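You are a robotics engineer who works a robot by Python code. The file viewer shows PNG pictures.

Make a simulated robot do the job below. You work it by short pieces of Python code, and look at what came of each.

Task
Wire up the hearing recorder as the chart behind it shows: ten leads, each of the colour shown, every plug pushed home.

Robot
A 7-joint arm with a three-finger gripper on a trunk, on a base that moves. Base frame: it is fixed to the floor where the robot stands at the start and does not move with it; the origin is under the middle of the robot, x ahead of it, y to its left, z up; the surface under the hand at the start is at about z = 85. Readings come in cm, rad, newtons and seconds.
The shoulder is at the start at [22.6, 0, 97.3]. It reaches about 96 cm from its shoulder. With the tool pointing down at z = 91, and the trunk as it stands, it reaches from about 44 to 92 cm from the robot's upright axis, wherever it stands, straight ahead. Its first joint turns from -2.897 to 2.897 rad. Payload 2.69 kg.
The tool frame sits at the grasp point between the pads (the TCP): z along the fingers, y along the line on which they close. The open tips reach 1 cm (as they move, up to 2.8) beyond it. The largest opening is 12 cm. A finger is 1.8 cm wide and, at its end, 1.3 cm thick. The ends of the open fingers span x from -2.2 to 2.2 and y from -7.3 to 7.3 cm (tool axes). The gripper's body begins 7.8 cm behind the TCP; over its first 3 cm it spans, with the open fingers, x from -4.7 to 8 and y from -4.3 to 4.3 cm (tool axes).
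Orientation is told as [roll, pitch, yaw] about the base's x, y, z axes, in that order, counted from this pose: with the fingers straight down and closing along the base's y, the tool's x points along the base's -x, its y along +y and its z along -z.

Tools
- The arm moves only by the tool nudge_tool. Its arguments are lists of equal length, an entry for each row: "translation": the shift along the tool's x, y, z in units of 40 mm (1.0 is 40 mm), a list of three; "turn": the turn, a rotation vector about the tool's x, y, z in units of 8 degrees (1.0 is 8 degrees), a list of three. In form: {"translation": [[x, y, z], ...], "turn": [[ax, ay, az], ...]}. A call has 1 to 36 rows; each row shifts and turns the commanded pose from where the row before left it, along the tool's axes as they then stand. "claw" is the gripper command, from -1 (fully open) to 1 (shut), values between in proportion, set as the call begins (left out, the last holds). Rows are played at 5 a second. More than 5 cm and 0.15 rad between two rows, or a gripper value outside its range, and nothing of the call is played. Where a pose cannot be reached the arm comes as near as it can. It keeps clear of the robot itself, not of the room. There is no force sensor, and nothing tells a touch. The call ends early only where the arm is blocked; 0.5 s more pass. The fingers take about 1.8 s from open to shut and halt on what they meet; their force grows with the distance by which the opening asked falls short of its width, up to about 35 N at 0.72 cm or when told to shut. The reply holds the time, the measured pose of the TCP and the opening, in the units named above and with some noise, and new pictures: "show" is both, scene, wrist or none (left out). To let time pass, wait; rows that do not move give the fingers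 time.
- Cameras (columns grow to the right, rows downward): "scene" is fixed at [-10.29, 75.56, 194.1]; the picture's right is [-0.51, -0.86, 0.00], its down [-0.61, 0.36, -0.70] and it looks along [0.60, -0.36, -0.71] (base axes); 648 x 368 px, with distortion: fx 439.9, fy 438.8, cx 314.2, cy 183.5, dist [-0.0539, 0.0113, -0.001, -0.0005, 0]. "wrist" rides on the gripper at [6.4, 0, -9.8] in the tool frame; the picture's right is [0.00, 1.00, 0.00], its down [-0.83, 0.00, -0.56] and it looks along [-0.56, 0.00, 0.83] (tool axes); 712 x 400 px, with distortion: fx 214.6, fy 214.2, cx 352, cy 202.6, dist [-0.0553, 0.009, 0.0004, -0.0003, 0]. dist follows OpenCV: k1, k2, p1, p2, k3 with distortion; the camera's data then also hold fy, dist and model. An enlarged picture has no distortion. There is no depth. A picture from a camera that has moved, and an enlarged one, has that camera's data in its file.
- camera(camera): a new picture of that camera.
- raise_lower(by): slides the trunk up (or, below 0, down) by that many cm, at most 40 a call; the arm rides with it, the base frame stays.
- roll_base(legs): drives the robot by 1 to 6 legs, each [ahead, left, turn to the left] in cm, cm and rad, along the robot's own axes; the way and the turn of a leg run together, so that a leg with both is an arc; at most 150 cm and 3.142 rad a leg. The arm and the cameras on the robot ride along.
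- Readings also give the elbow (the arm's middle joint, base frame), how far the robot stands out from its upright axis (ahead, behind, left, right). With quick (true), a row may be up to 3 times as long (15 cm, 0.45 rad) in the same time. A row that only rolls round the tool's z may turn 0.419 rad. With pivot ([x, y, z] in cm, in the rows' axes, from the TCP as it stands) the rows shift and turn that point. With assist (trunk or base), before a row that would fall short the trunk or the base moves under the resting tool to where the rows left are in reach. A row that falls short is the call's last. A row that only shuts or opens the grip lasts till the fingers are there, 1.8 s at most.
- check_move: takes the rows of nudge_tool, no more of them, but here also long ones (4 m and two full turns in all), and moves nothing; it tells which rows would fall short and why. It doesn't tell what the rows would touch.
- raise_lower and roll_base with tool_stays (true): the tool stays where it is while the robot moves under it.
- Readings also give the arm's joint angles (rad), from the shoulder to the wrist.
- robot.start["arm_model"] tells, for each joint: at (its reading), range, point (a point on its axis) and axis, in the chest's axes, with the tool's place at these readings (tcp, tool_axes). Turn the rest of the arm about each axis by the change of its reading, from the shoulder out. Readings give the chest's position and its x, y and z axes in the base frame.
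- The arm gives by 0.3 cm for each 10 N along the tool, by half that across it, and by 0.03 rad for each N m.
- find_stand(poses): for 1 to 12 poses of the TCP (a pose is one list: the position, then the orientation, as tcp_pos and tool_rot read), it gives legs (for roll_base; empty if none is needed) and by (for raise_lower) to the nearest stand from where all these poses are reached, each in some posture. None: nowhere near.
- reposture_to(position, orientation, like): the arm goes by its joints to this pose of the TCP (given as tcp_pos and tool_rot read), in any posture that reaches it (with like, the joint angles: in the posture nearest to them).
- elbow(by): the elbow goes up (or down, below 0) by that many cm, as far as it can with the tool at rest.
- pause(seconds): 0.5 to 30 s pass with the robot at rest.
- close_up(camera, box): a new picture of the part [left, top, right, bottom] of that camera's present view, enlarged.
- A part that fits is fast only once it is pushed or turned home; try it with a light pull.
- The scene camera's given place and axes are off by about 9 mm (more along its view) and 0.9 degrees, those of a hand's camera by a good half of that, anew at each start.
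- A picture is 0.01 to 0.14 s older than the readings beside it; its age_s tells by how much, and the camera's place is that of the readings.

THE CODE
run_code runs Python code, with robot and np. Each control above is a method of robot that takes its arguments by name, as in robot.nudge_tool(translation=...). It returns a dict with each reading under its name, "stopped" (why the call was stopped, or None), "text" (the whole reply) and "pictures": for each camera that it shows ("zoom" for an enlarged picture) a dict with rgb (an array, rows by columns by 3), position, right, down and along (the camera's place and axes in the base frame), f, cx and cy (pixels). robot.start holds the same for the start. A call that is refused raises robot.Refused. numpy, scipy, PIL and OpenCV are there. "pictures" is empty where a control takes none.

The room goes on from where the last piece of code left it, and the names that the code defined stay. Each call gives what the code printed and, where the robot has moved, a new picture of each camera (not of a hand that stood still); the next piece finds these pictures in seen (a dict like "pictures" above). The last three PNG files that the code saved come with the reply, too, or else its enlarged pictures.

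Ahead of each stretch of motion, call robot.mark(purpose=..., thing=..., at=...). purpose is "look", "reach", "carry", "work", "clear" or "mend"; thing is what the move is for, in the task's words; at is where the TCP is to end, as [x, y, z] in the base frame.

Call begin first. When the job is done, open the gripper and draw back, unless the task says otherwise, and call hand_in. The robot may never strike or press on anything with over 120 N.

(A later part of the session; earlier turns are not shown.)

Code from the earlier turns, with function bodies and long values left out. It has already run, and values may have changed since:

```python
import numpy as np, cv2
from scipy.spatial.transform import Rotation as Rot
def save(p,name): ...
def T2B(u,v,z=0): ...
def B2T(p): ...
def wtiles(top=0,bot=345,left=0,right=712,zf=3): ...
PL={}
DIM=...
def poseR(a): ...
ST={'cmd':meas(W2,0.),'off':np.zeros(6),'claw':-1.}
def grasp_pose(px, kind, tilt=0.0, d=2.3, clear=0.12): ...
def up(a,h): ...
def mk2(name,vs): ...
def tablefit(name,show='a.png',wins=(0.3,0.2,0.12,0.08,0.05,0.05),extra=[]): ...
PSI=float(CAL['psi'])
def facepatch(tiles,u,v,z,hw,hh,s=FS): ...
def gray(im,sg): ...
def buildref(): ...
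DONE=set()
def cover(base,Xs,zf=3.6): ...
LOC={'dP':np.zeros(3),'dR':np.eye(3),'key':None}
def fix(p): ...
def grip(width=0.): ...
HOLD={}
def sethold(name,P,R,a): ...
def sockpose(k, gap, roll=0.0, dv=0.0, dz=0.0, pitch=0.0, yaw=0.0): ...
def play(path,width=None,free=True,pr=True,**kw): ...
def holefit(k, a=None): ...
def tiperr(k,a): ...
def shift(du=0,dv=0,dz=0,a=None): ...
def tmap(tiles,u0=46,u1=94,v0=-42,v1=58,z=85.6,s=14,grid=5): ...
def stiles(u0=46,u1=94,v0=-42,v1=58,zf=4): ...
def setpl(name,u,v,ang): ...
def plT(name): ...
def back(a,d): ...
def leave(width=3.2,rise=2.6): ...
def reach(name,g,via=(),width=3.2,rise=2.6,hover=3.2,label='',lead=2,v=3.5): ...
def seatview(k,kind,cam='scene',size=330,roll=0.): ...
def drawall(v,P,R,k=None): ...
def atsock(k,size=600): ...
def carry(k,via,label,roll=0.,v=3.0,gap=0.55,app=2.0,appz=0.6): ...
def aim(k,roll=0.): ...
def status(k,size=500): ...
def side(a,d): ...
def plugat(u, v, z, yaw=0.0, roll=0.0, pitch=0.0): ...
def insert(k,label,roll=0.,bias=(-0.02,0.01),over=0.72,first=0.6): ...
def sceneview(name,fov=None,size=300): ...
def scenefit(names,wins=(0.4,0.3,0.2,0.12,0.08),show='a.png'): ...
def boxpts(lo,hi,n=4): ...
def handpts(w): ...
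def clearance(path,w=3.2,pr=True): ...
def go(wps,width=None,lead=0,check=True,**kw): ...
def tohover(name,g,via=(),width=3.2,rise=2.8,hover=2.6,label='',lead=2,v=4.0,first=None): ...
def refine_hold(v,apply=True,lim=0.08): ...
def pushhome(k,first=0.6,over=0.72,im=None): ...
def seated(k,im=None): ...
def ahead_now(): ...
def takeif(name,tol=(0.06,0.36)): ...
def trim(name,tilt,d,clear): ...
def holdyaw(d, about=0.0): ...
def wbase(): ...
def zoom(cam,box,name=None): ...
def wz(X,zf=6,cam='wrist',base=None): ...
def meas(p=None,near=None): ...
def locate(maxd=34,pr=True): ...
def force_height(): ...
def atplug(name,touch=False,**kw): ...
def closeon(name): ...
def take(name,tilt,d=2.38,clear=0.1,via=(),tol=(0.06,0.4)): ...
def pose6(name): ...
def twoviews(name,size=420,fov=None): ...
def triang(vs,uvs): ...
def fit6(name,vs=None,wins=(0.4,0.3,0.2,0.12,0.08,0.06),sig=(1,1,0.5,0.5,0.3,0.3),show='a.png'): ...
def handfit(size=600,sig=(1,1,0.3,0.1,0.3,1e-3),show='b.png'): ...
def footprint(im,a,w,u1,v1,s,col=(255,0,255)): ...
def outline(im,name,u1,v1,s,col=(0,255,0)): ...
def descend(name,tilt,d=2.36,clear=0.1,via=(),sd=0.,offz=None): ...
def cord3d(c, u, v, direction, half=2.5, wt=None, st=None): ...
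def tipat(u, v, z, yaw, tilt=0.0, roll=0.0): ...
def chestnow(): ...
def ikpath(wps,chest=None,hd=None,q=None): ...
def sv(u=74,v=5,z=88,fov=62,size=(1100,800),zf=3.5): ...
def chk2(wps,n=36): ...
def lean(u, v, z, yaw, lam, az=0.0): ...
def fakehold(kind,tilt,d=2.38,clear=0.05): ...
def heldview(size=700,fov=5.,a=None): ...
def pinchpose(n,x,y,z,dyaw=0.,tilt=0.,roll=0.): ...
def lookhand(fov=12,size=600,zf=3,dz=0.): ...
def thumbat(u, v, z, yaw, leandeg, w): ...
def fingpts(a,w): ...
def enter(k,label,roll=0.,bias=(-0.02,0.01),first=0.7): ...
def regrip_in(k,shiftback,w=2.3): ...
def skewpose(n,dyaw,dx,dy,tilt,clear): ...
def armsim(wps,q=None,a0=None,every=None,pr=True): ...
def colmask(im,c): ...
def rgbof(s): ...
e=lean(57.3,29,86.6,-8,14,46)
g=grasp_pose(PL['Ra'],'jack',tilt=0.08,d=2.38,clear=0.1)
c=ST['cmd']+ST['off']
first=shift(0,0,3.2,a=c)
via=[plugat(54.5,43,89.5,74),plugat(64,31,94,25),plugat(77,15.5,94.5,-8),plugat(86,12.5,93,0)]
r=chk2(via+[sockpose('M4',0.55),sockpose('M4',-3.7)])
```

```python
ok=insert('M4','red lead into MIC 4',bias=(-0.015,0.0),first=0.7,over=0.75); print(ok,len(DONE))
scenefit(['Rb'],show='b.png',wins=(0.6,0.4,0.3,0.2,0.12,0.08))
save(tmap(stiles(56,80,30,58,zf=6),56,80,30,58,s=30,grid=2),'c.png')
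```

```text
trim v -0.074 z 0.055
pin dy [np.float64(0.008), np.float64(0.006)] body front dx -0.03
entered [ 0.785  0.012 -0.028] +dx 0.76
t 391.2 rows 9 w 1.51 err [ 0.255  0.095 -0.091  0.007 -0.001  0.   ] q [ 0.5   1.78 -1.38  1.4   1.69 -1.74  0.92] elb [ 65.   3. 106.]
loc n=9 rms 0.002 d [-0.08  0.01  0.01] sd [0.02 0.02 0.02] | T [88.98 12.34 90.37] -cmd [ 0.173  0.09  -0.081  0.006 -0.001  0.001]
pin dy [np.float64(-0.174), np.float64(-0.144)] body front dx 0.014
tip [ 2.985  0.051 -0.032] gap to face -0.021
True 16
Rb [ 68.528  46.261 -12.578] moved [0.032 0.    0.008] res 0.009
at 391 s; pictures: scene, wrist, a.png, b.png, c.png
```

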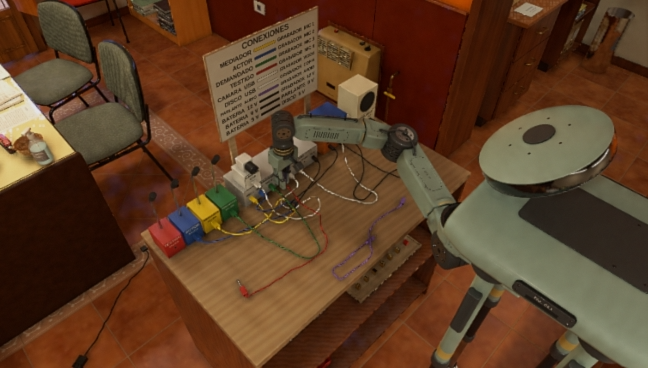

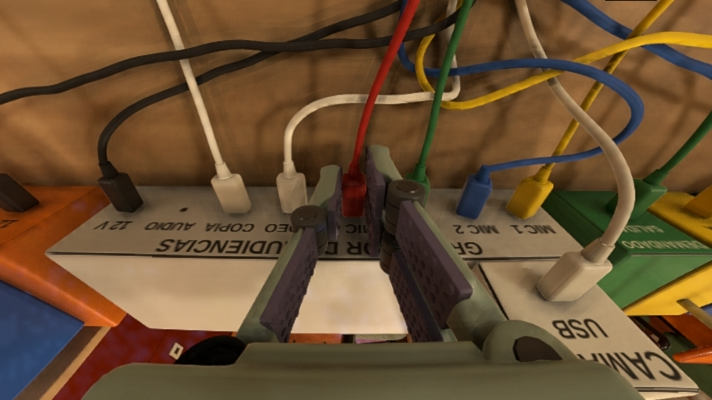

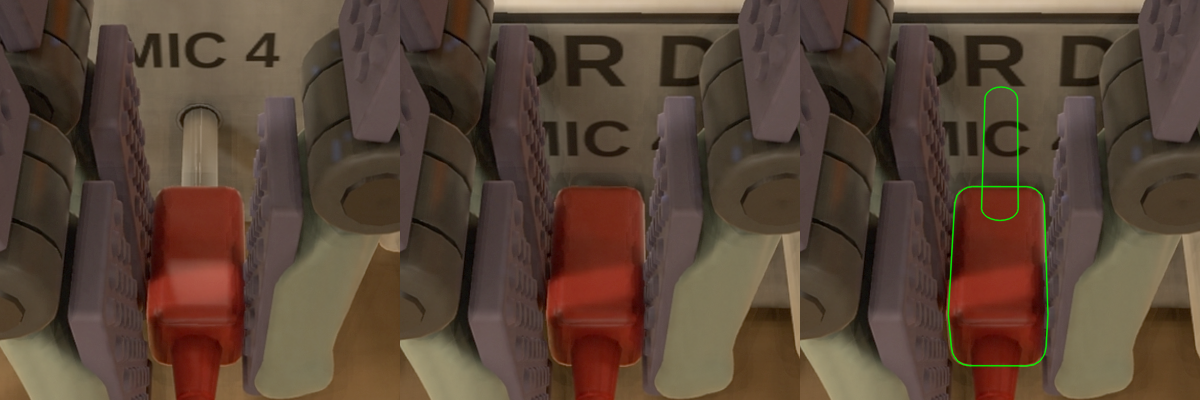

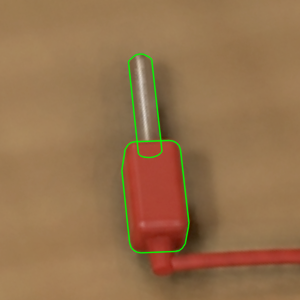

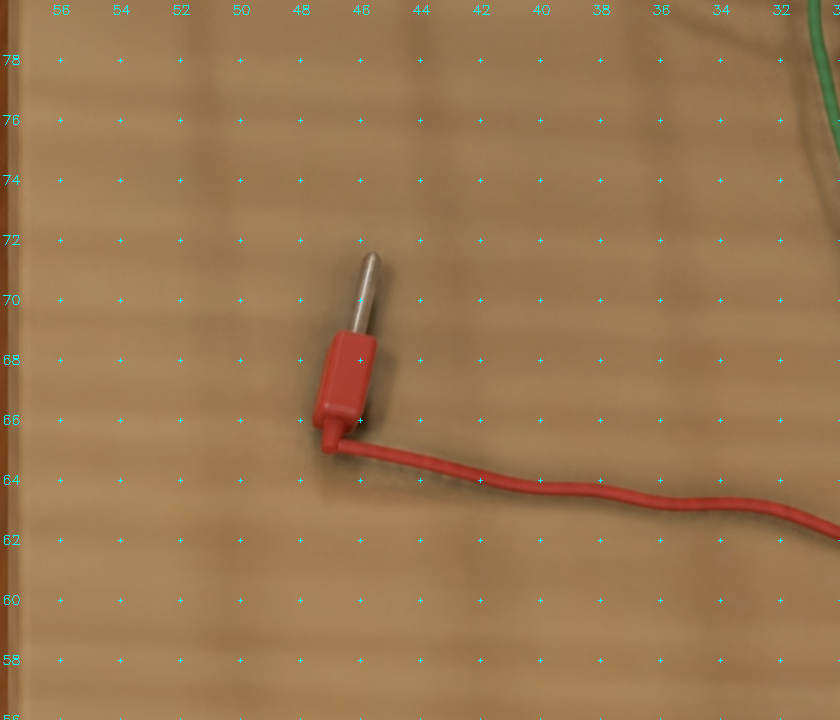

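```python
g=skewpose('Rb',6,-1.02,0.0,0.11,0.1); c=ST['cmd']+ST['off']
first=shift(-0.8,0,2.5,a=c); via=[tipat(82,12.5,93,0,5),tipat(72,19,93.5,-2,6),tipat(66.5,41,90.3,-6,6)]
print(chk2([first]+via+[up(g,2.6),g]))
ST['off']=np.r_[0.03,-0.1,0,0,0,0]
tohover('Rb',g,via=via,width=2.4,first=first,label='red lead, second plug')
g=skewpose('Rb',6,-1.02,0.0,0.11,0.1)
img=tmap(wtiles(),61,73,40,53,z=85.7,s=60,grid=1); footprint(img,g,2.6,73,53,60); save(img,'b.png')
```

```text
every row is in reach
clear [(('fing', 'rec'), 0.52, 0), (('palm', 'cam'), 3.1, 0), (('fing', 'cam'), 3.82, 0)]
t 395.4 rows 18 w 2.40 err [ 0.062 -0.042 -0.214  0.006  0.004  0.001] q [-0.24  1.92 -1.54  1.41  1.8  -1.68  1.76] elb [ 59.  27. 109.]
loc n=0 rms 0.000 d [-0.03 -0.03  0.13] sd [0.08 0.08 0.12] | T [65.86 46.74 90.65] -cmd [ 0.044 -0.077 -0.079  0.006  0.004  0.001]
Rb moved [0.096 0.002 0.005] res 0.005
[ 68.621  46.239 -12.294]
at 395 s; pictures: scene, wrist, a.png, b.png
```

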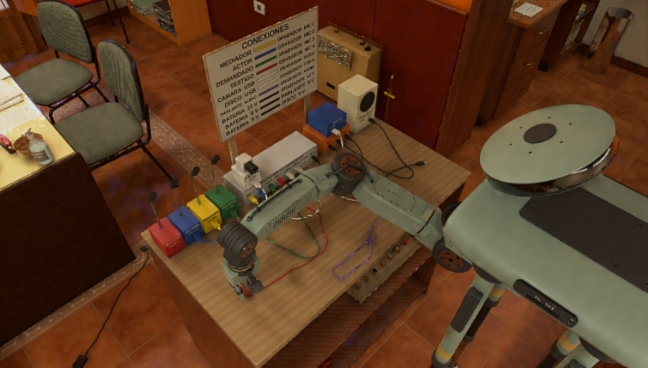

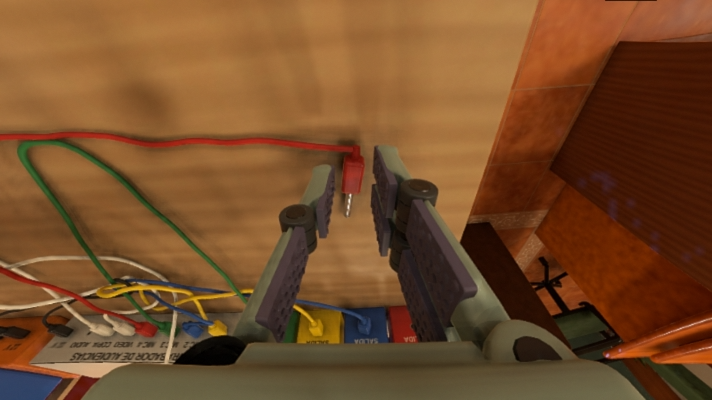

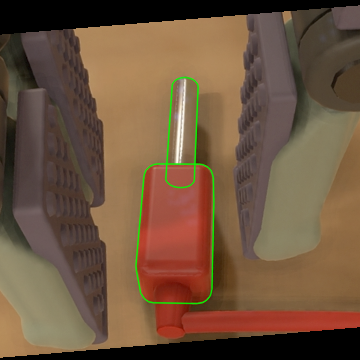

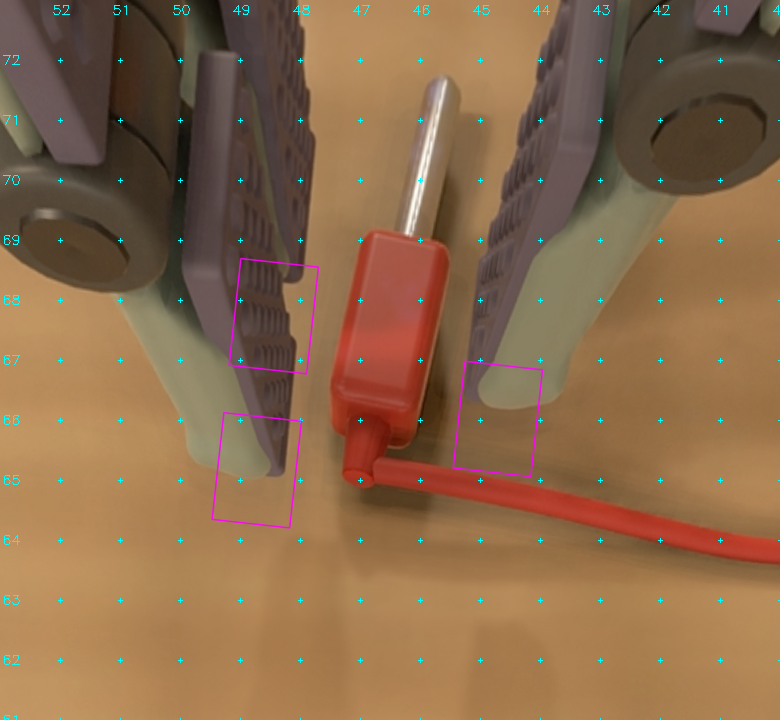

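```python
g=skewpose('Rb',6,-0.98,0.0,0.11,-0.04)
o=(ST['loc']-ST['cmd'])[:3].copy(); o[2]=0.5*o[2]+0.05; ST['off']=np.r_[o,0,0,0]
go([g],width=2.7,v=0.9,ramp=1.3); a=atplug('Rb',touch=True); print(ahead_now())
def holdontable(n,dguess):
    a=locate(pr=False)
    if len(LOC['M'])<5: force_height()
    a=ST['loc']; cc=B2T(a[:3]+2.8*poseR(a)[:,2]); h=a[3]-PSI
    setpl(n,cc[0]+dguess*np.cos(h),cc[1]+dguess*np.sin(h),np.degrees(h)); P,R=tablefit(n,show='b.png',wins=(0.4,0.3,0.2,0.12,0.08,0.05,0.05)); ST['pl']=(P,R)
    sethold(n,P,R,a); print('ahead',ahead_now())
    HOLD['p'][1]=-0.02; x=HOLD['R'][:,0].copy(); x[1]=0; x/=np.linalg.norm(x); y=np.array([0,1.,0]); HOLD['R']=np.c_[x,y,np.cross(x,y)]
    v,P,R=heldview(size=500); o,dx=refine_hold(v,False); HOLD['dx0']=dx; save(np.hstack([v['rgb'],drawall(v,P,R)]),'a.png')
grip(0.); holdontable('Rb',2.35)
```

```text
clear []
t 396.8 rows 5 w 2.67 err [0.202 0.02  0.053 0.005 0.002 0.006] q [-0.22  1.88 -1.55  1.45  1.76 -1.65  1.78] elb [ 59.  27. 109.]
loc n=0 rms 0.000 d [-0.11 -0.03 -0.02] sd [0.1  0.09 0.08] | T [66.04 46.7  88.  ] -cmd [ 0.104 -0.038  0.027  0.004  0.001  0.005]
height set by touch, change 0.094
Rb moved [-0.078  0.128  0.003] res 0.012
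plug in tool [-2.279 -0.062  2.615] yaw -0.107
(0.06950009852332921, 0.06756910088790846)
t 397.7 width 1.49 None
height set by touch, change 0.142
Rb moved [ 0.058 -0.031 -0.032] res 0.009
hold [-2.437 -0.036  2.629] ypr [-0.032  0.112 -0.012]
ahead (0.22320514075611697, 0.06034231923300126)
pin dy [np.float64(-0.056), np.float64(0.188)] body front dx -0.074
at 398 s; pictures: scene, wrist, b.png, a.png
```

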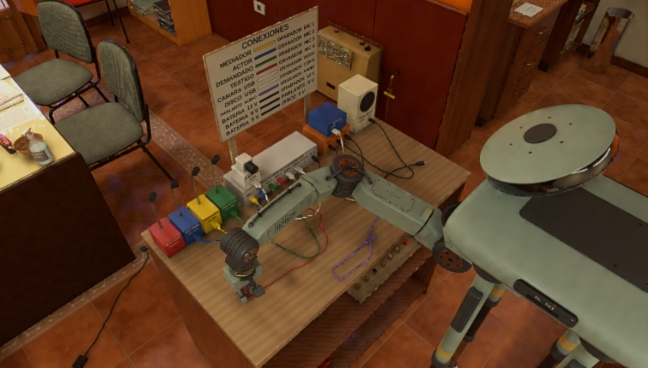

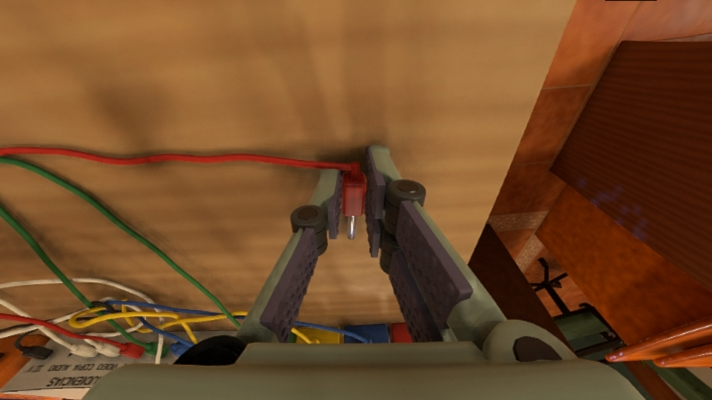

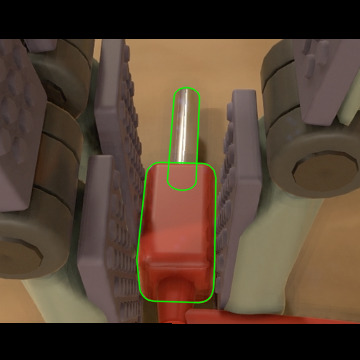

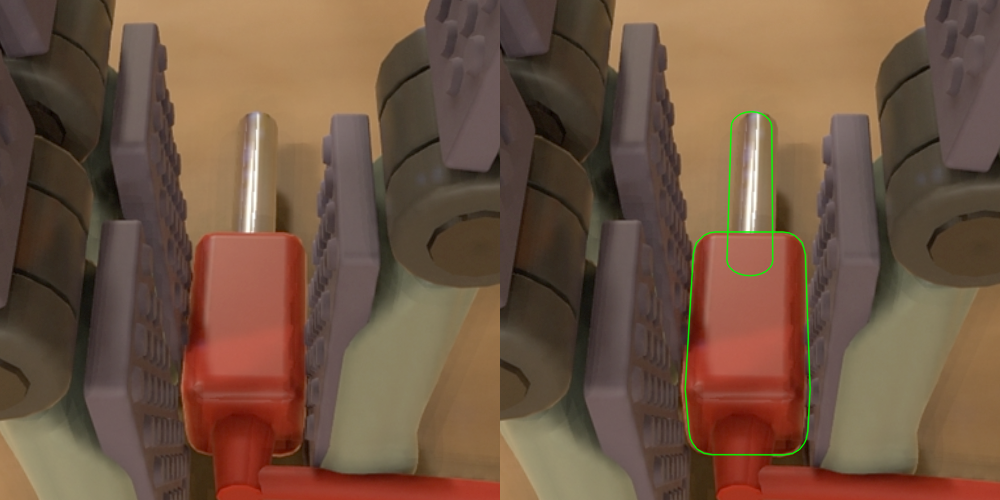

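```python
RL=0.48; ST['off']=np.r_[0.0,-0.12,0,0,0,0]; HOLD['dx0']=-0.03
via=[plugat(68.8,46.8,91,-5,0.1),plugat(70.5,48,103,0,0.4),plugat(79,51,101,2,RL),plugat(84,52.5,92.5,0,RL)]
r=chk2(via+[sockpose('TES',0.55,RL),sockpose('TES',-3.7,RL)]); print(r); clearance([sockpose('TES',-2.95,RL)],2.4); armsim([sockpose('TES',-3.7,RL)])
if r.startswith('every row'):
    carry('TES',via,'red lead to TESTIGO',roll=RL,v=3.2,app=1.2,appz=0.6)
    o=refine_hold(ST['v'],False); handfit()
    save(tmap(stiles(48,95,-2,60),48,95,-2,60,s=16),'c.png')
```

```text
every row is in reach
clear [(('fing', 'mics'), 0.21, 0), (('bump', 'necks'), 1.49, 0), (('wrist', 'necks'), 2.07, 0)]
[90. 52. 90.] [-0.31  1.72 -1.42  0.66  1.72 -1.32  1.  ] err 0.00 elbow [ 64.  14. 103.] wrist [ 87.  41. 111.]
clear [(('fing', 'mics'), 3.71, 16), (('bump', 'necks'), 4.99, 16), (('wrist', 'necks'), 5.57, 16)]
t 401.6 rows 17 w 1.49 err [ 0.089  0.033 -0.046  0.     0.003  0.002] q [-0.2   1.67 -1.32  0.96  1.59 -1.34  1.19] elb [ 61.  27. 102.]
loc n=1 rms 0.001 d [-0.12 -0.08 -0.04] sd [0.07 0.06 0.06] | T [85.37 51.72 90.1 ] -cmd [-0.01  -0.077 -0.087  0.     0.002  0.002]
hole [-0.001  0.004 -0.005  0.004] tip [-0.543  0.043 -0.074]
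pin dy [np.float64(-0.052), np.float64(-0.074)] body front dx 0.006
in-hand fit: shift [ 0.149 -0.012 -0.165] yaw,pitch,roll change [-0.031  0.002 -0.   ] res 0.007
at 402 s; pictures: scene, wrist, a.png, b.png, c.png
```

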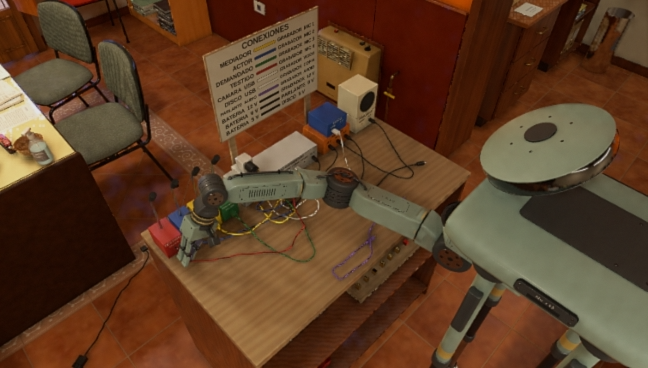

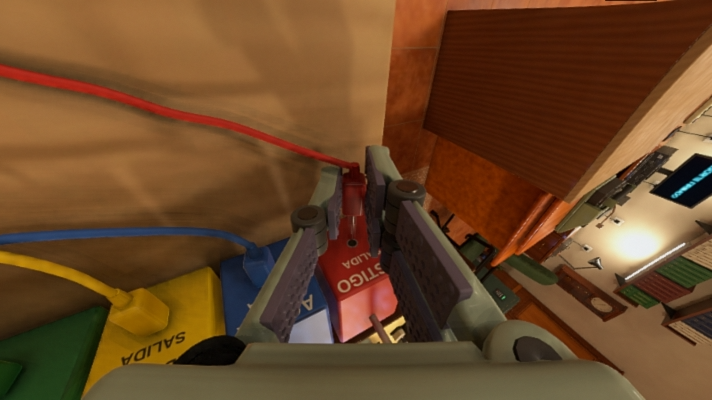

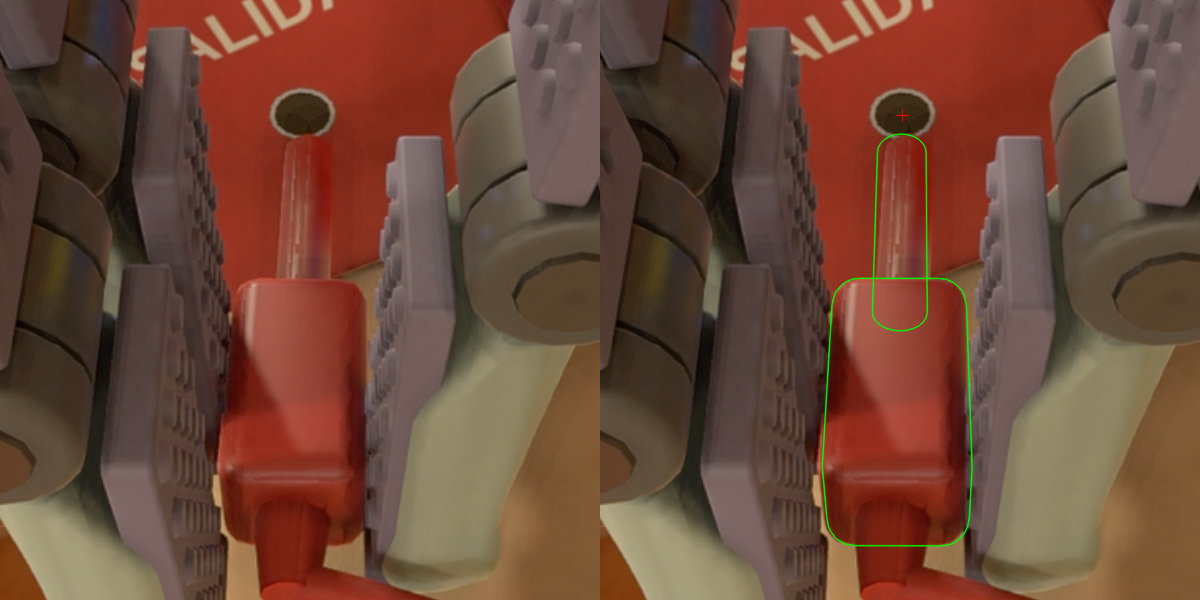

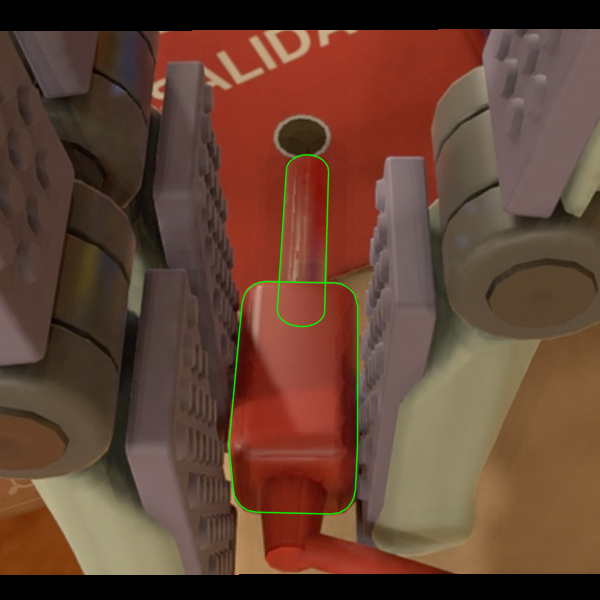

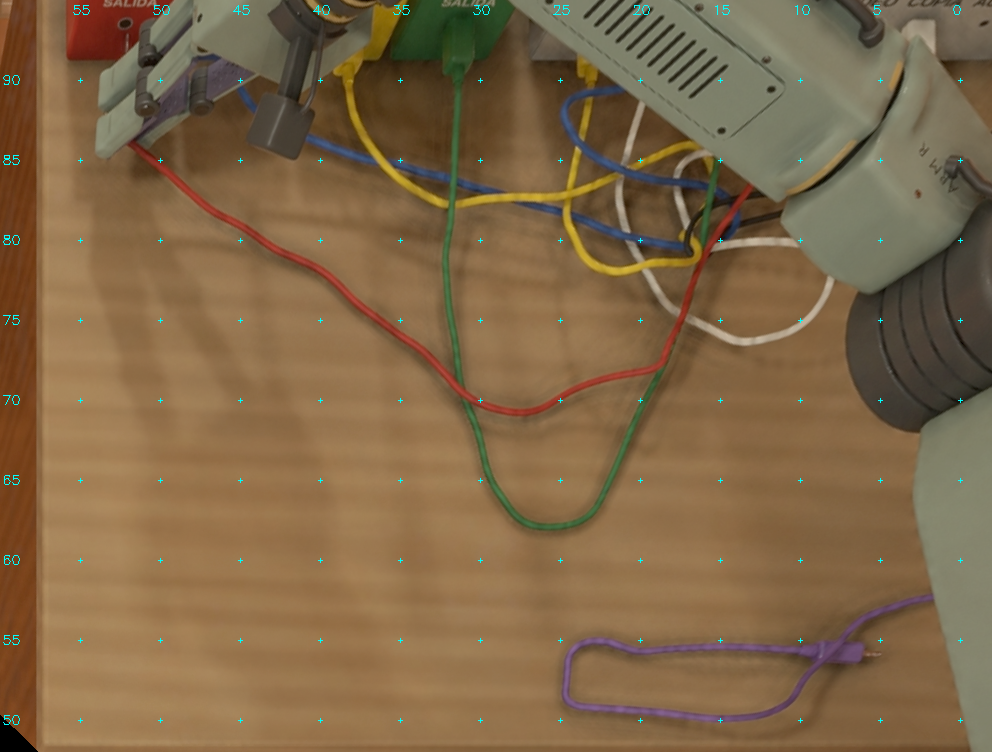

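```python
HOLD['R']=HOLD['R']@Rot.from_euler('z',-0.028).as_matrix(); HOLD['p']=HOLD['p']-0.01*HOLD['R'][:,1]; HOLD['dx0']=0.
v,P,R=heldview(size=500); o,dx=refine_hold(v,False); save(drawall(v,P,R,'TES'),'b.png')
ok=insert('TES','red lead into TESTIGO',roll=RL,bias=(-0.01,0.0),first=0.7,over=0.78); print(ok,len(DONE))
```

```text
pin dy [np.float64(-0.01), np.float64(0.002)] body front dx 0.002
trim v 0.038 z 0.121
pin dy [np.float64(-0.006), np.float64(-0.104)] body front dx -0.058
entered [ 0.736 -0.002  0.034] +dx 0.68
t 405.5 rows 10 w 1.49 err [ 0.233 -0.021 -0.237  0.006  0.005  0.01 ] q [-0.28  1.67 -1.29  0.74  1.58 -1.35  1.01] elb [ 60.  29. 102.]
loc n=1 rms 0.000 d [-0.15  0.01  0.16] sd [0.1  0.03 0.08] | T [88.85 51.6  90.18] -cmd [ 0.087 -0.05  -0.072  0.006  0.005  0.01 ]
pin dy [np.float64(0.192), np.float64(0.062)] body front dx -0.01
tip [2.929 0.035 0.041] gap to face -0.013
True 17
at 406 s; pictures: scene, wrist, b.png, a.png
```

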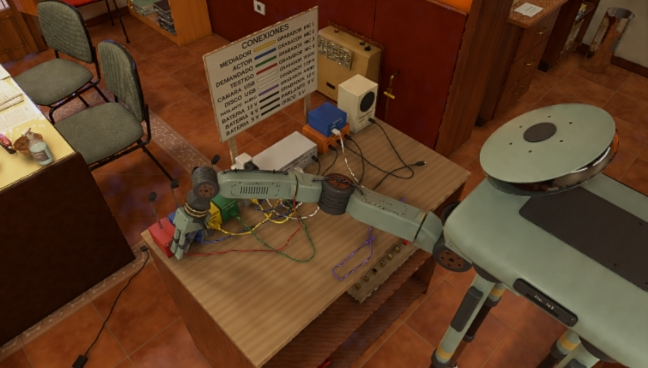

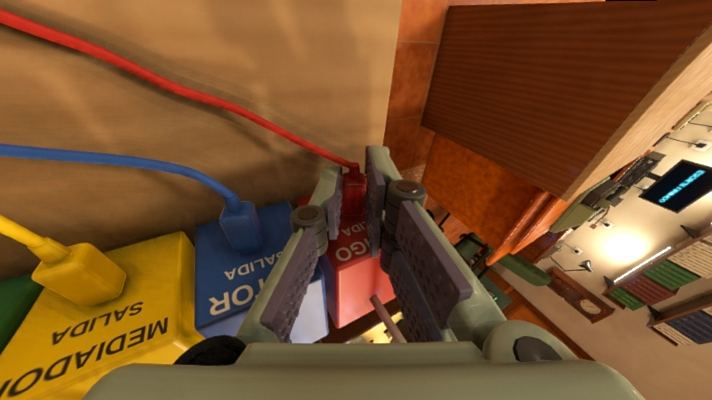

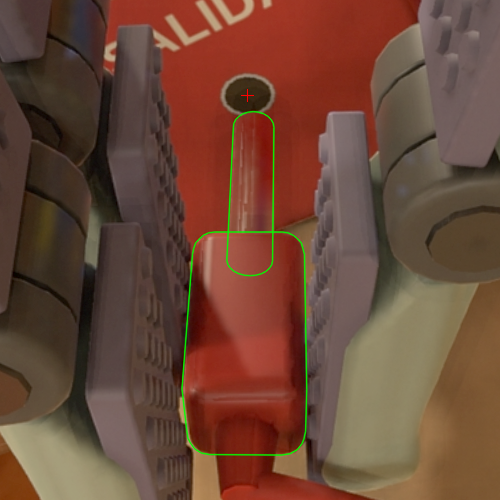

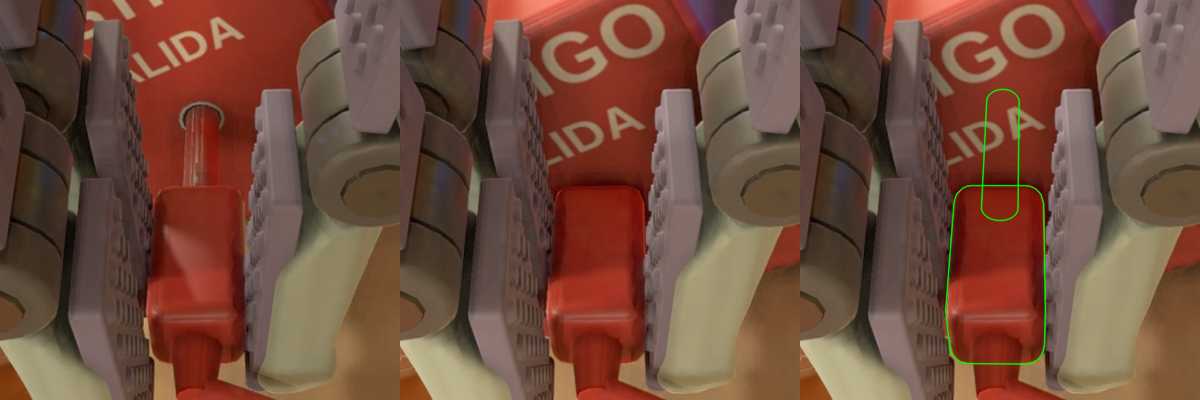

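```python
setpl('K3b',63.0,-32.2,-118); scenefit(['K3b'],show='b.png',wins=(0.6,0.4,0.3,0.2,0.12,0.08))
g=grasp_pose(PL['K3b'],'dc',tilt=0.06,d=2.38,clear=0.1); c=ST['cmd']+ST['off']; fz=poseR(c)[:,2]
first=c.copy(); first[:3]+=-2.4*fz+T2B(-0.2,0,0)
via=[tipat(80,45,94,-8,5,16),tipat(69,10,94,-55,3,3),tipat(65,-24,91,-105,3,0)]
print(chk2([first]+via+[up(g,2.6),g])); armsim([first]+via+[up(g,2.6),g])
save(tmap(stiles(52,76,-41,-15,zf=6),52,76,-41,-15,s=32,grid=2),'a.png')
```

```text
K3b [  63.155  -31.867 -115.532] moved [0.066 0.362 0.043] res 0.015
every row is in reach
[88. 50. 92.] [-0.24  1.69 -1.28  0.81  1.6  -1.39  1.05] err 0.00 elbow [ 65.  12. 103.] wrist [ 86.  40. 113.]
[80. 44. 97.] [-0.08  1.8  -1.29  1.22  1.64 -1.62  1.49] err 0.00 elbow [ 66.   6. 107.] wrist [ 77.  38. 119.]
[69. 10. 97.] [ 0.78  1.81 -1.07  2.05  1.95 -1.88  2.33] err 0.00 elbow [ 58. -22. 108.] wrist [ 67.  10. 120.]
[ 65. -24.  94.] [ 1.55  1.66 -1.09  1.99  1.82 -2.01  2.33] err 0.00 elbow [ 35. -36. 102.] wrist [ 65. -23. 117.]
[ 64. -30.  91.] [ 1.63  1.61 -1.16  1.93  1.72 -1.98  2.34] err 0.00 elbow [ 32. -36. 100.] wrist [ 65. -28. 114.]
[ 64. -30.  88.] [ 1.65  1.57 -1.2   1.96  1.67 -1.95  2.34] err 0.00 elbow [ 32. -36.  99.] wrist [ 65. -28. 112.]
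at 406 s; pictures: scene, wrist, b.png, a.png
```

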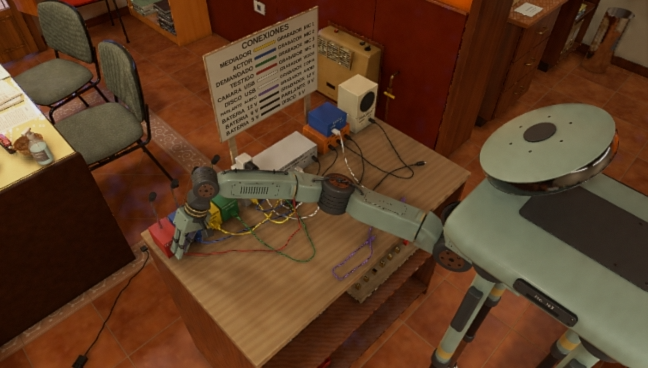

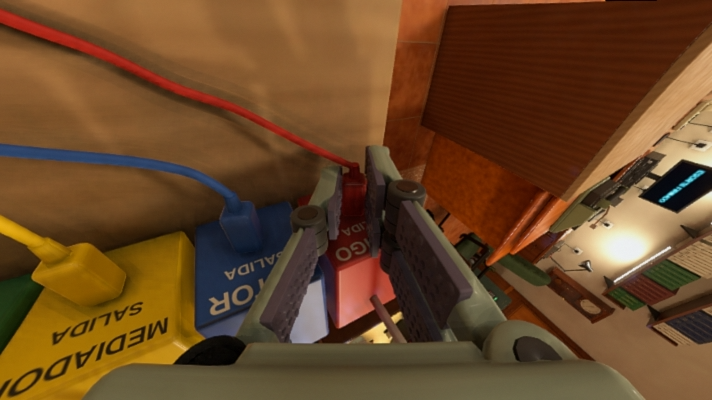

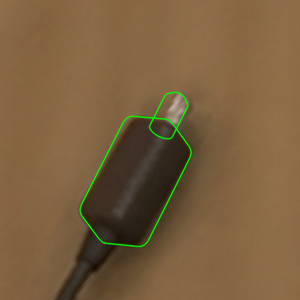

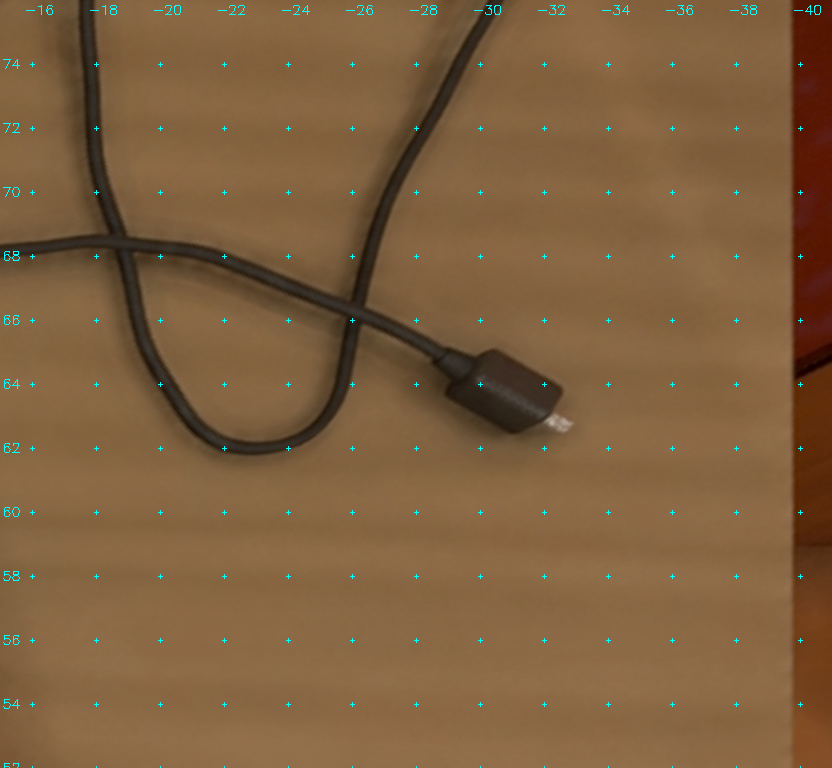

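```python
import inspect
a=tohover('K3b',g,via=via,width=2.5,first=first,label='free plug of the black 5 V lead')
print(a)
v=lookhand(60,700,1) if False else None
```

```text
clear [(('fing', 'mics'), 0.48, 0), (('bump', 'necks'), 1.65, 0), (('wrist', 'necks'), 2.22, 0)]
t 412.3 rows 28 w 2.46 err [ 0.35   0.001 -0.331  0.001 -0.005 -0.   ] q [ 1.7   1.82 -1.31  1.92  1.86 -1.76  2.29] elb [ 38. -26. 107.]
loc n=0 rms 0.000 d [-0.25 -0.01  0.22] sd [0.17 0.09 0.16] | T [ 64.37 -29.55  90.52] -cmd [ 0.111 -0.073 -0.107  0.001 -0.005 -0.001]
K3b moved [-0.288 -0.249 -0.071] res 0.010
[  62.814  -32.035 -119.609]
[ 69.769 -12.223  90.519  -1.759   0.055  -0.001]
at 412 s; pictures: scene, wrist, a.png
```

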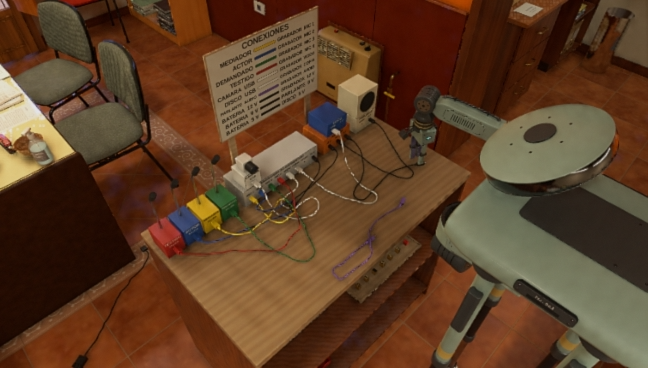

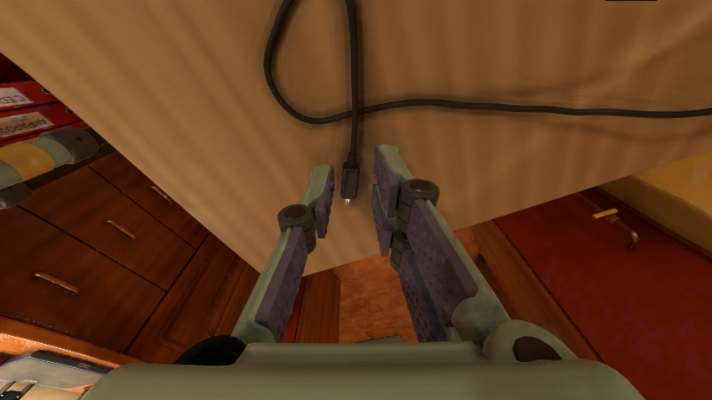

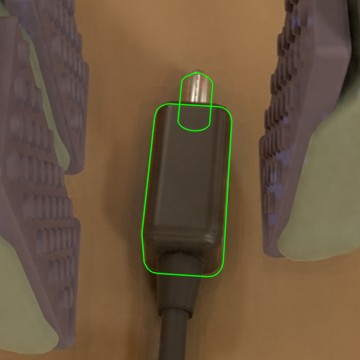

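```python
r=take('K3b',0.06,2.4,-0.04); print(r, HOLD)
```

```text
clear []
t 413.5 rows 5 w 2.46 err [ 0.25   0.113  0.053  0.007 -0.009  0.001] q [ 1.71  1.8  -1.35  1.95  1.83 -1.72  2.35] elb [ 38. -26. 106.]
loc n=0 rms 0.000 d [-0.11 -0.09 -0.03] sd [0.1  0.11 0.08] | T [ 64.15 -29.75  87.91] -cmd [ 0.165 -0.003  0.02   0.007 -0.008  0.   ]
height set by touch, change 0.078
K3b moved [ 0.076  0.157 -0.015] res 0.009
plug in tool [-2.355 -0.018  2.464] yaw -0.022
ahead 0.14 lowest corner 0.08
hold [-2.355 -0.018  2.464] ypr [-0.022  0.052 -0.002]
pin dy [np.float64(-0.168)] body front dx 0.026
t 414.5 width 1.33 None
pin dy [np.float64(-0.172)] body front dx 0.07
plug rose in the hand by 0.054
pin dy [np.float64(-0.174)] body front dx 0.026
True {'name': 'K3b', 'p': array([-2.357, -0.02 ,  2.41 ]), 'R': array([[-0.999,  0.   , -0.052],
       [ 0.   ,  1.   ,  0.   ],
       [ 0.052,  0.   , -0.999]]), 'D': {'L': 2.72, 'W': 1.3, 'H': 1.3, 'r': 0.24, 'pl': 0.95, 'pw': 0.55, 'ph': 0.55, 'ch': 0.13}, 'dx0': np.float64(0.026000000000000356)}
at 415 s; pictures: scene, wrist, a.png
```

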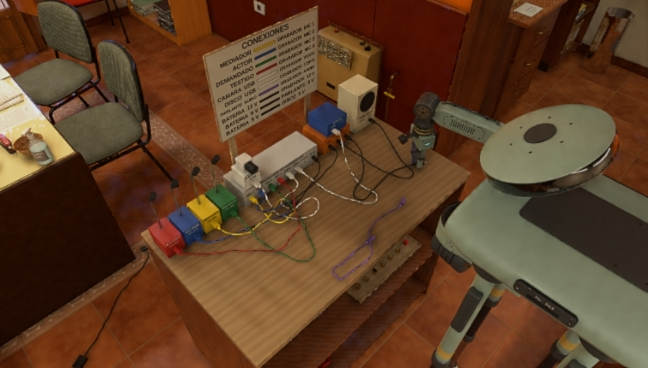

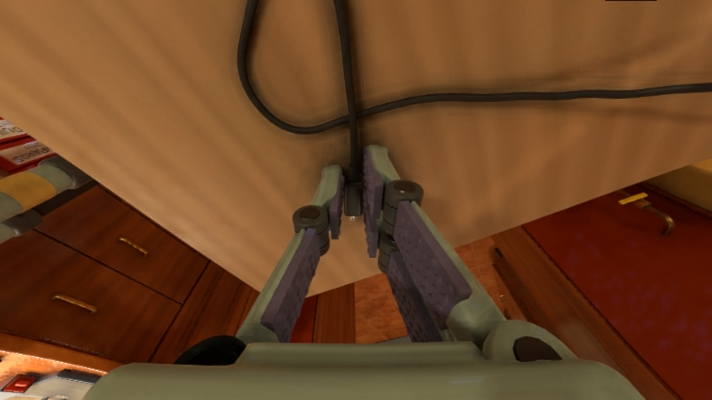

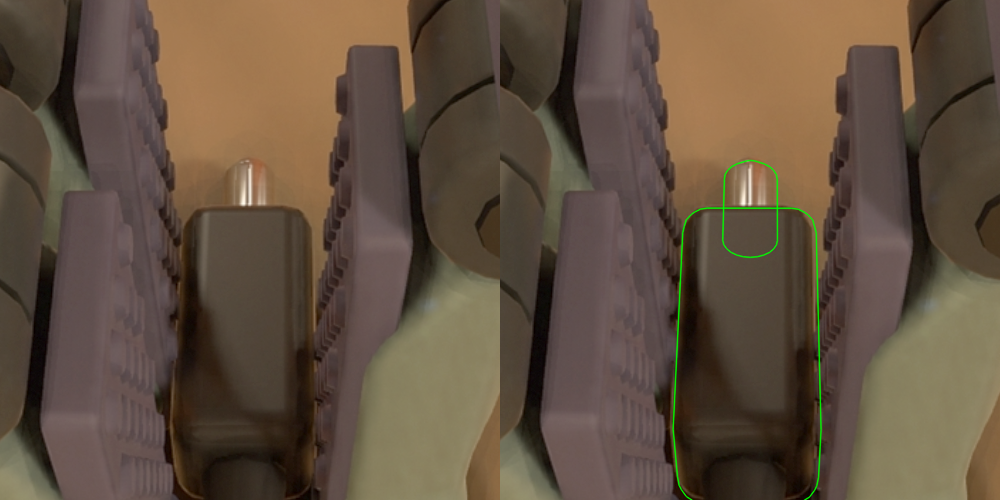

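```python
im=tmap(stiles(50,94,-42,10,zf=4),50,94,-42,10,s=20,grid=5); save(im,'a.png')
```

```text
at 415 s; pictures: a.png
```

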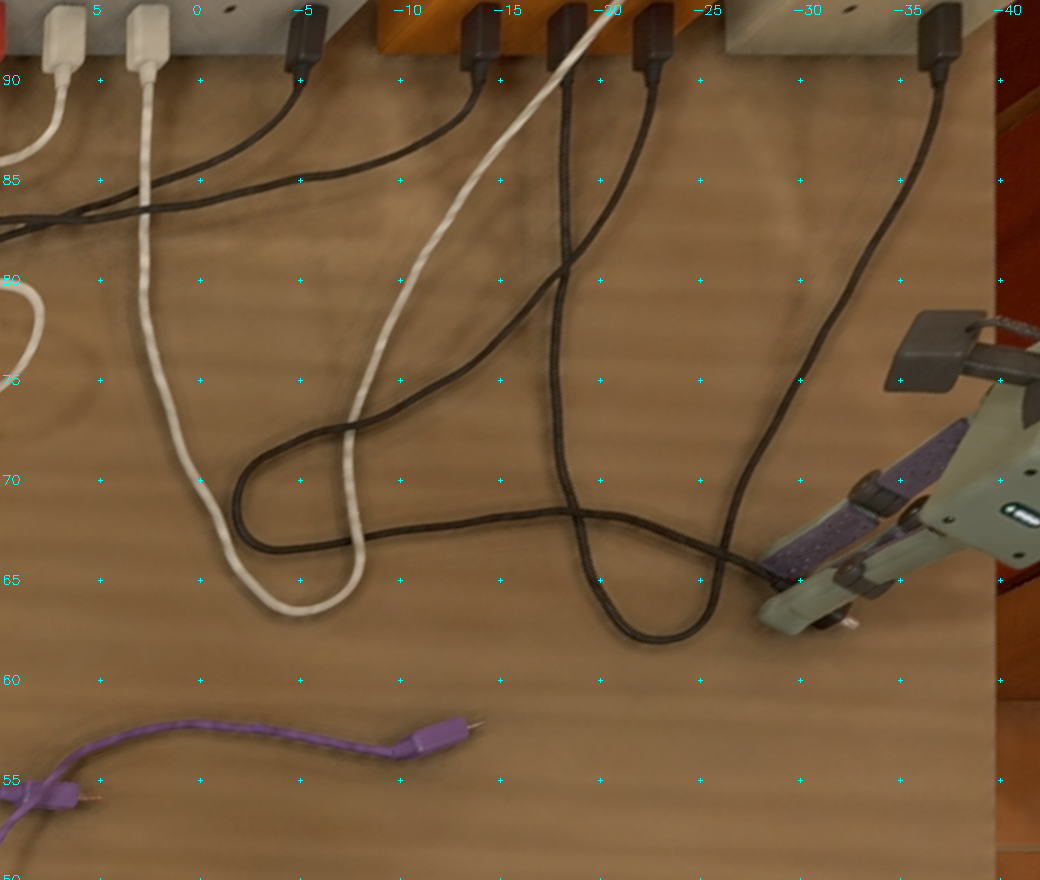

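```python
via=[plugat(64,-31.8,88.8,-110),plugat(73,-28,93.5,-58),plugat(82.5,-20.5,95.3,-10)]
print(chk2(via+[sockpose('D5',0.55)]))
a=carry('D5',via,'black 5 V lead to DISCO 5V')
```

```text
every row is in reach
clear [(('fing', 'disc'), 1.63, 19), (('fing', 'bat'), 2.33, 19), (('palm', 'spk'), 5.04, 19)]
t 419.1 rows 20 w 1.33 err [ 0.142 -0.084 -0.059  0.002  0.001 -0.001] q [ 0.98  1.84 -1.3   1.27  1.74 -1.85  0.35] elb [ 58. -12. 108.]
loc n=13 rms 0.012 d [-0.04  0.14 -0.03] sd [0.03 0.02 0.02] | T [ 87.6  -18.24  96.51] -cmd [ 0.075  0.042 -0.079  0.001  0.002  0.   ]
hole [0.056 0.011 0.001 0.003] tip [-0.55   0.124 -0.067]
at 419 s; pictures: scene, wrist, a.png
```

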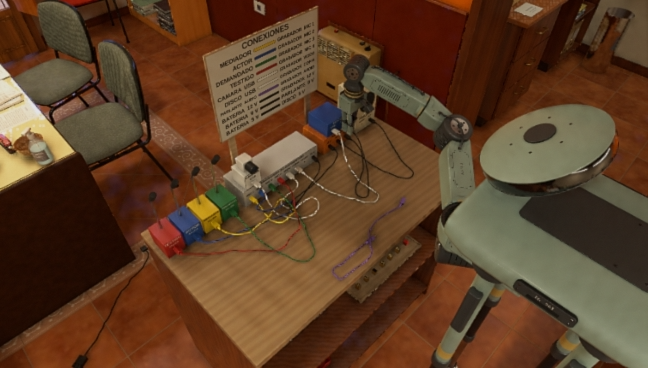

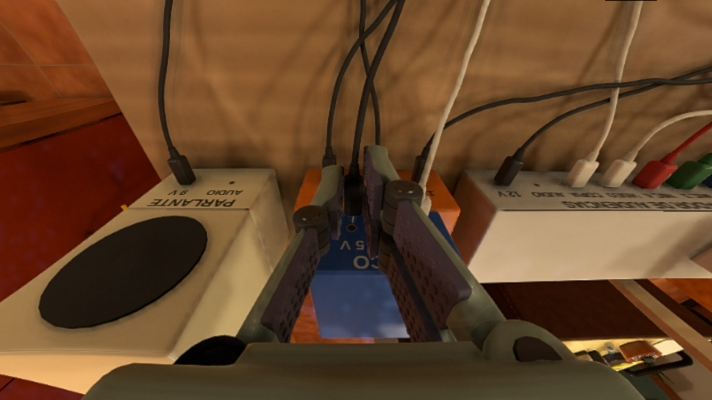

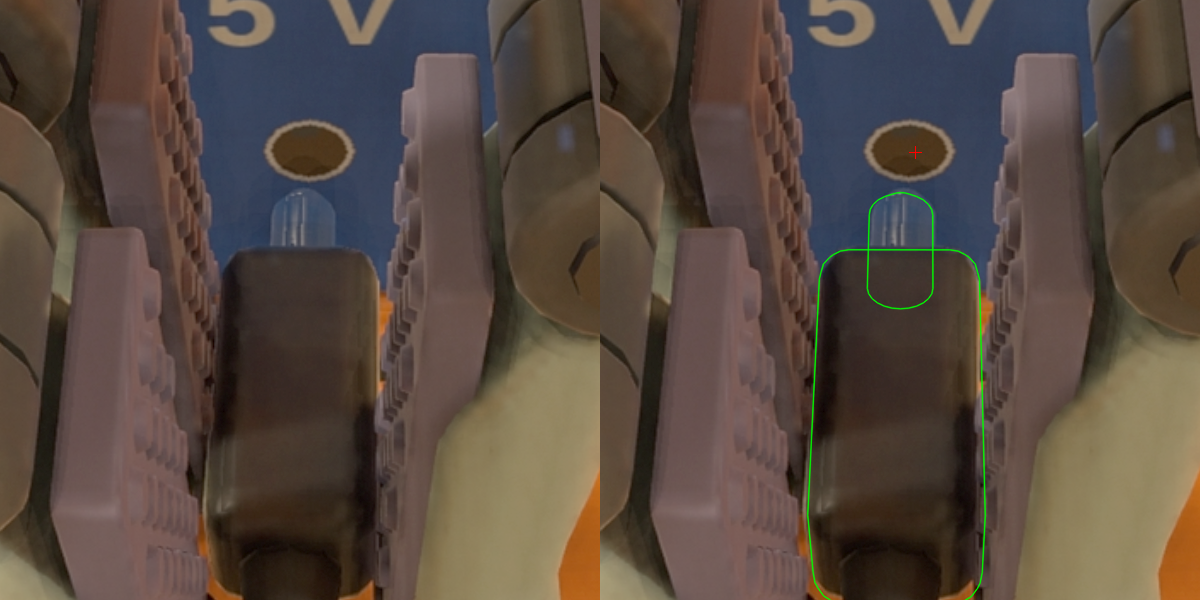

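```python
print(insert('D5','black 5 V plug into DISCO 5V',bias=(0.005,0),first=0.6,over=0.72))
```

```text
trim v -0.068 z 0.078
pin dy [np.float64(-0.126)] body front dx 0.026
entered [0.352 0.08  0.027] +dx 0.35
t 422.1 rows 7 w 1.33 err [ 0.125 -0.013 -0.062  0.002 -0.    -0.002] q [ 0.93  1.85 -1.33  1.19  1.73 -1.84  0.31] elb [ 59. -11. 108.]
loc n=12 rms 0.013 d [ 0.01  0.06 -0.01] sd [0.03 0.03 0.02] | T [ 89.04 -18.29  96.62] -cmd [ 0.125  0.058 -0.064  0.002  0.001 -0.001]
pin dy [np.float64(0.004)] body front dx 0.022
tip [0.879 0.065 0.021] gap to face 0.032
True
at 422 s; pictures: scene, wrist, a.png
```

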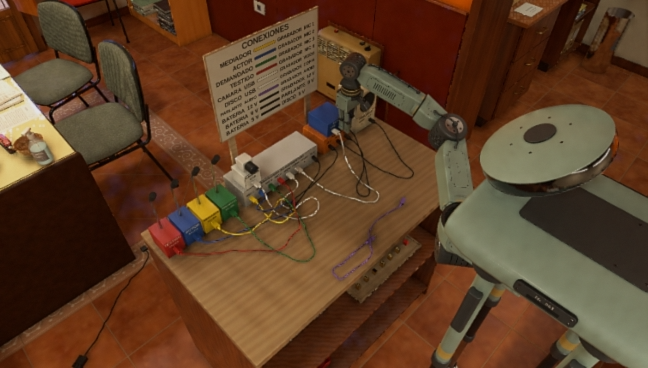

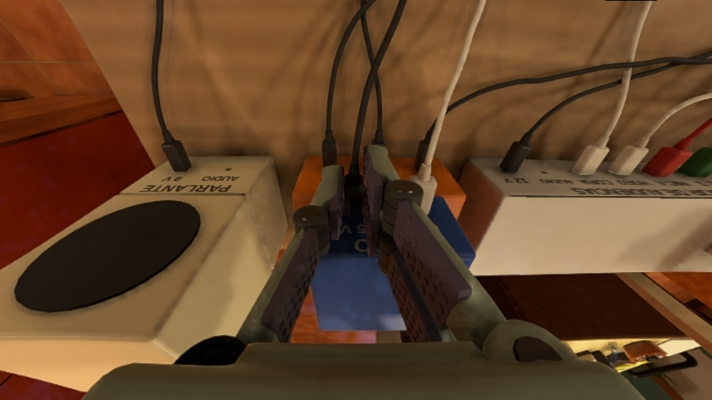

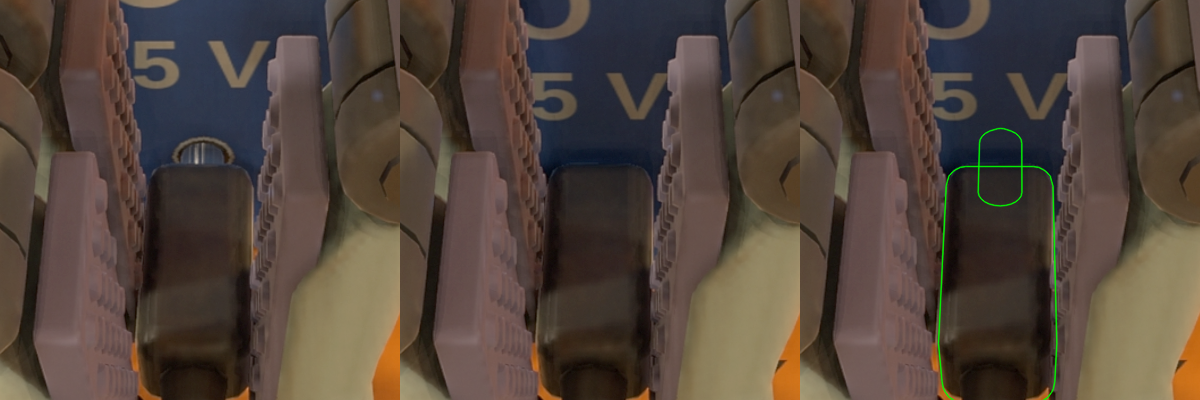

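```python
print(DIM['mini'], plT('Pa'), plT('Pb'))
im=tmap(stiles(46,66,-18,28,zf=6),46,66,-18,28,s=26,grid=5); save(im,'a.png')
```

```text
{'L': 2.8, 'W': 1.2, 'H': 1.2, 'r': 0.26, 'pl': 1.35, 'pw': 0.35, 'ph': 0.35} [ 74.72   23.374 107.475] [ 68.148  23.272 122.653]
at 422 s; pictures: a.png
```

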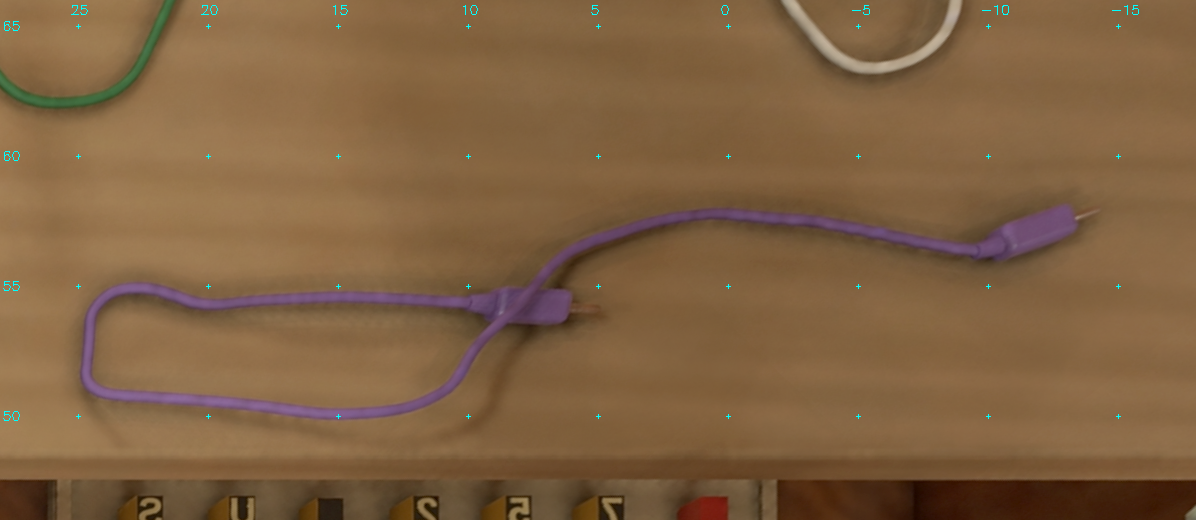

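```python
setpl('Pb',57.7,-13.3,-70); setpl('Pa',54.3,6.2,-90)
scenefit(['Pb','Pa'],show='b.png')
g=grasp_pose(PL['Pb'],'mini',0.06,2.4,-0.04)
via=[tipat(74,-15,96,-30,3,0)]
c=ST['cmd']+ST['off']
print(chk2([back(up(c,2.8),0.8)]+via+[up(g,2.6),g]))
```

```text
Pb [ 57.549 -12.963 -70.469] moved [-0.231  0.287 -0.008] res 0.014
Pa [ 54.166   6.291 -91.85 ] moved [-0.153  0.054 -0.032] res 0.014
every row is in reach
at 422 s; pictures: scene, wrist, b.png
```

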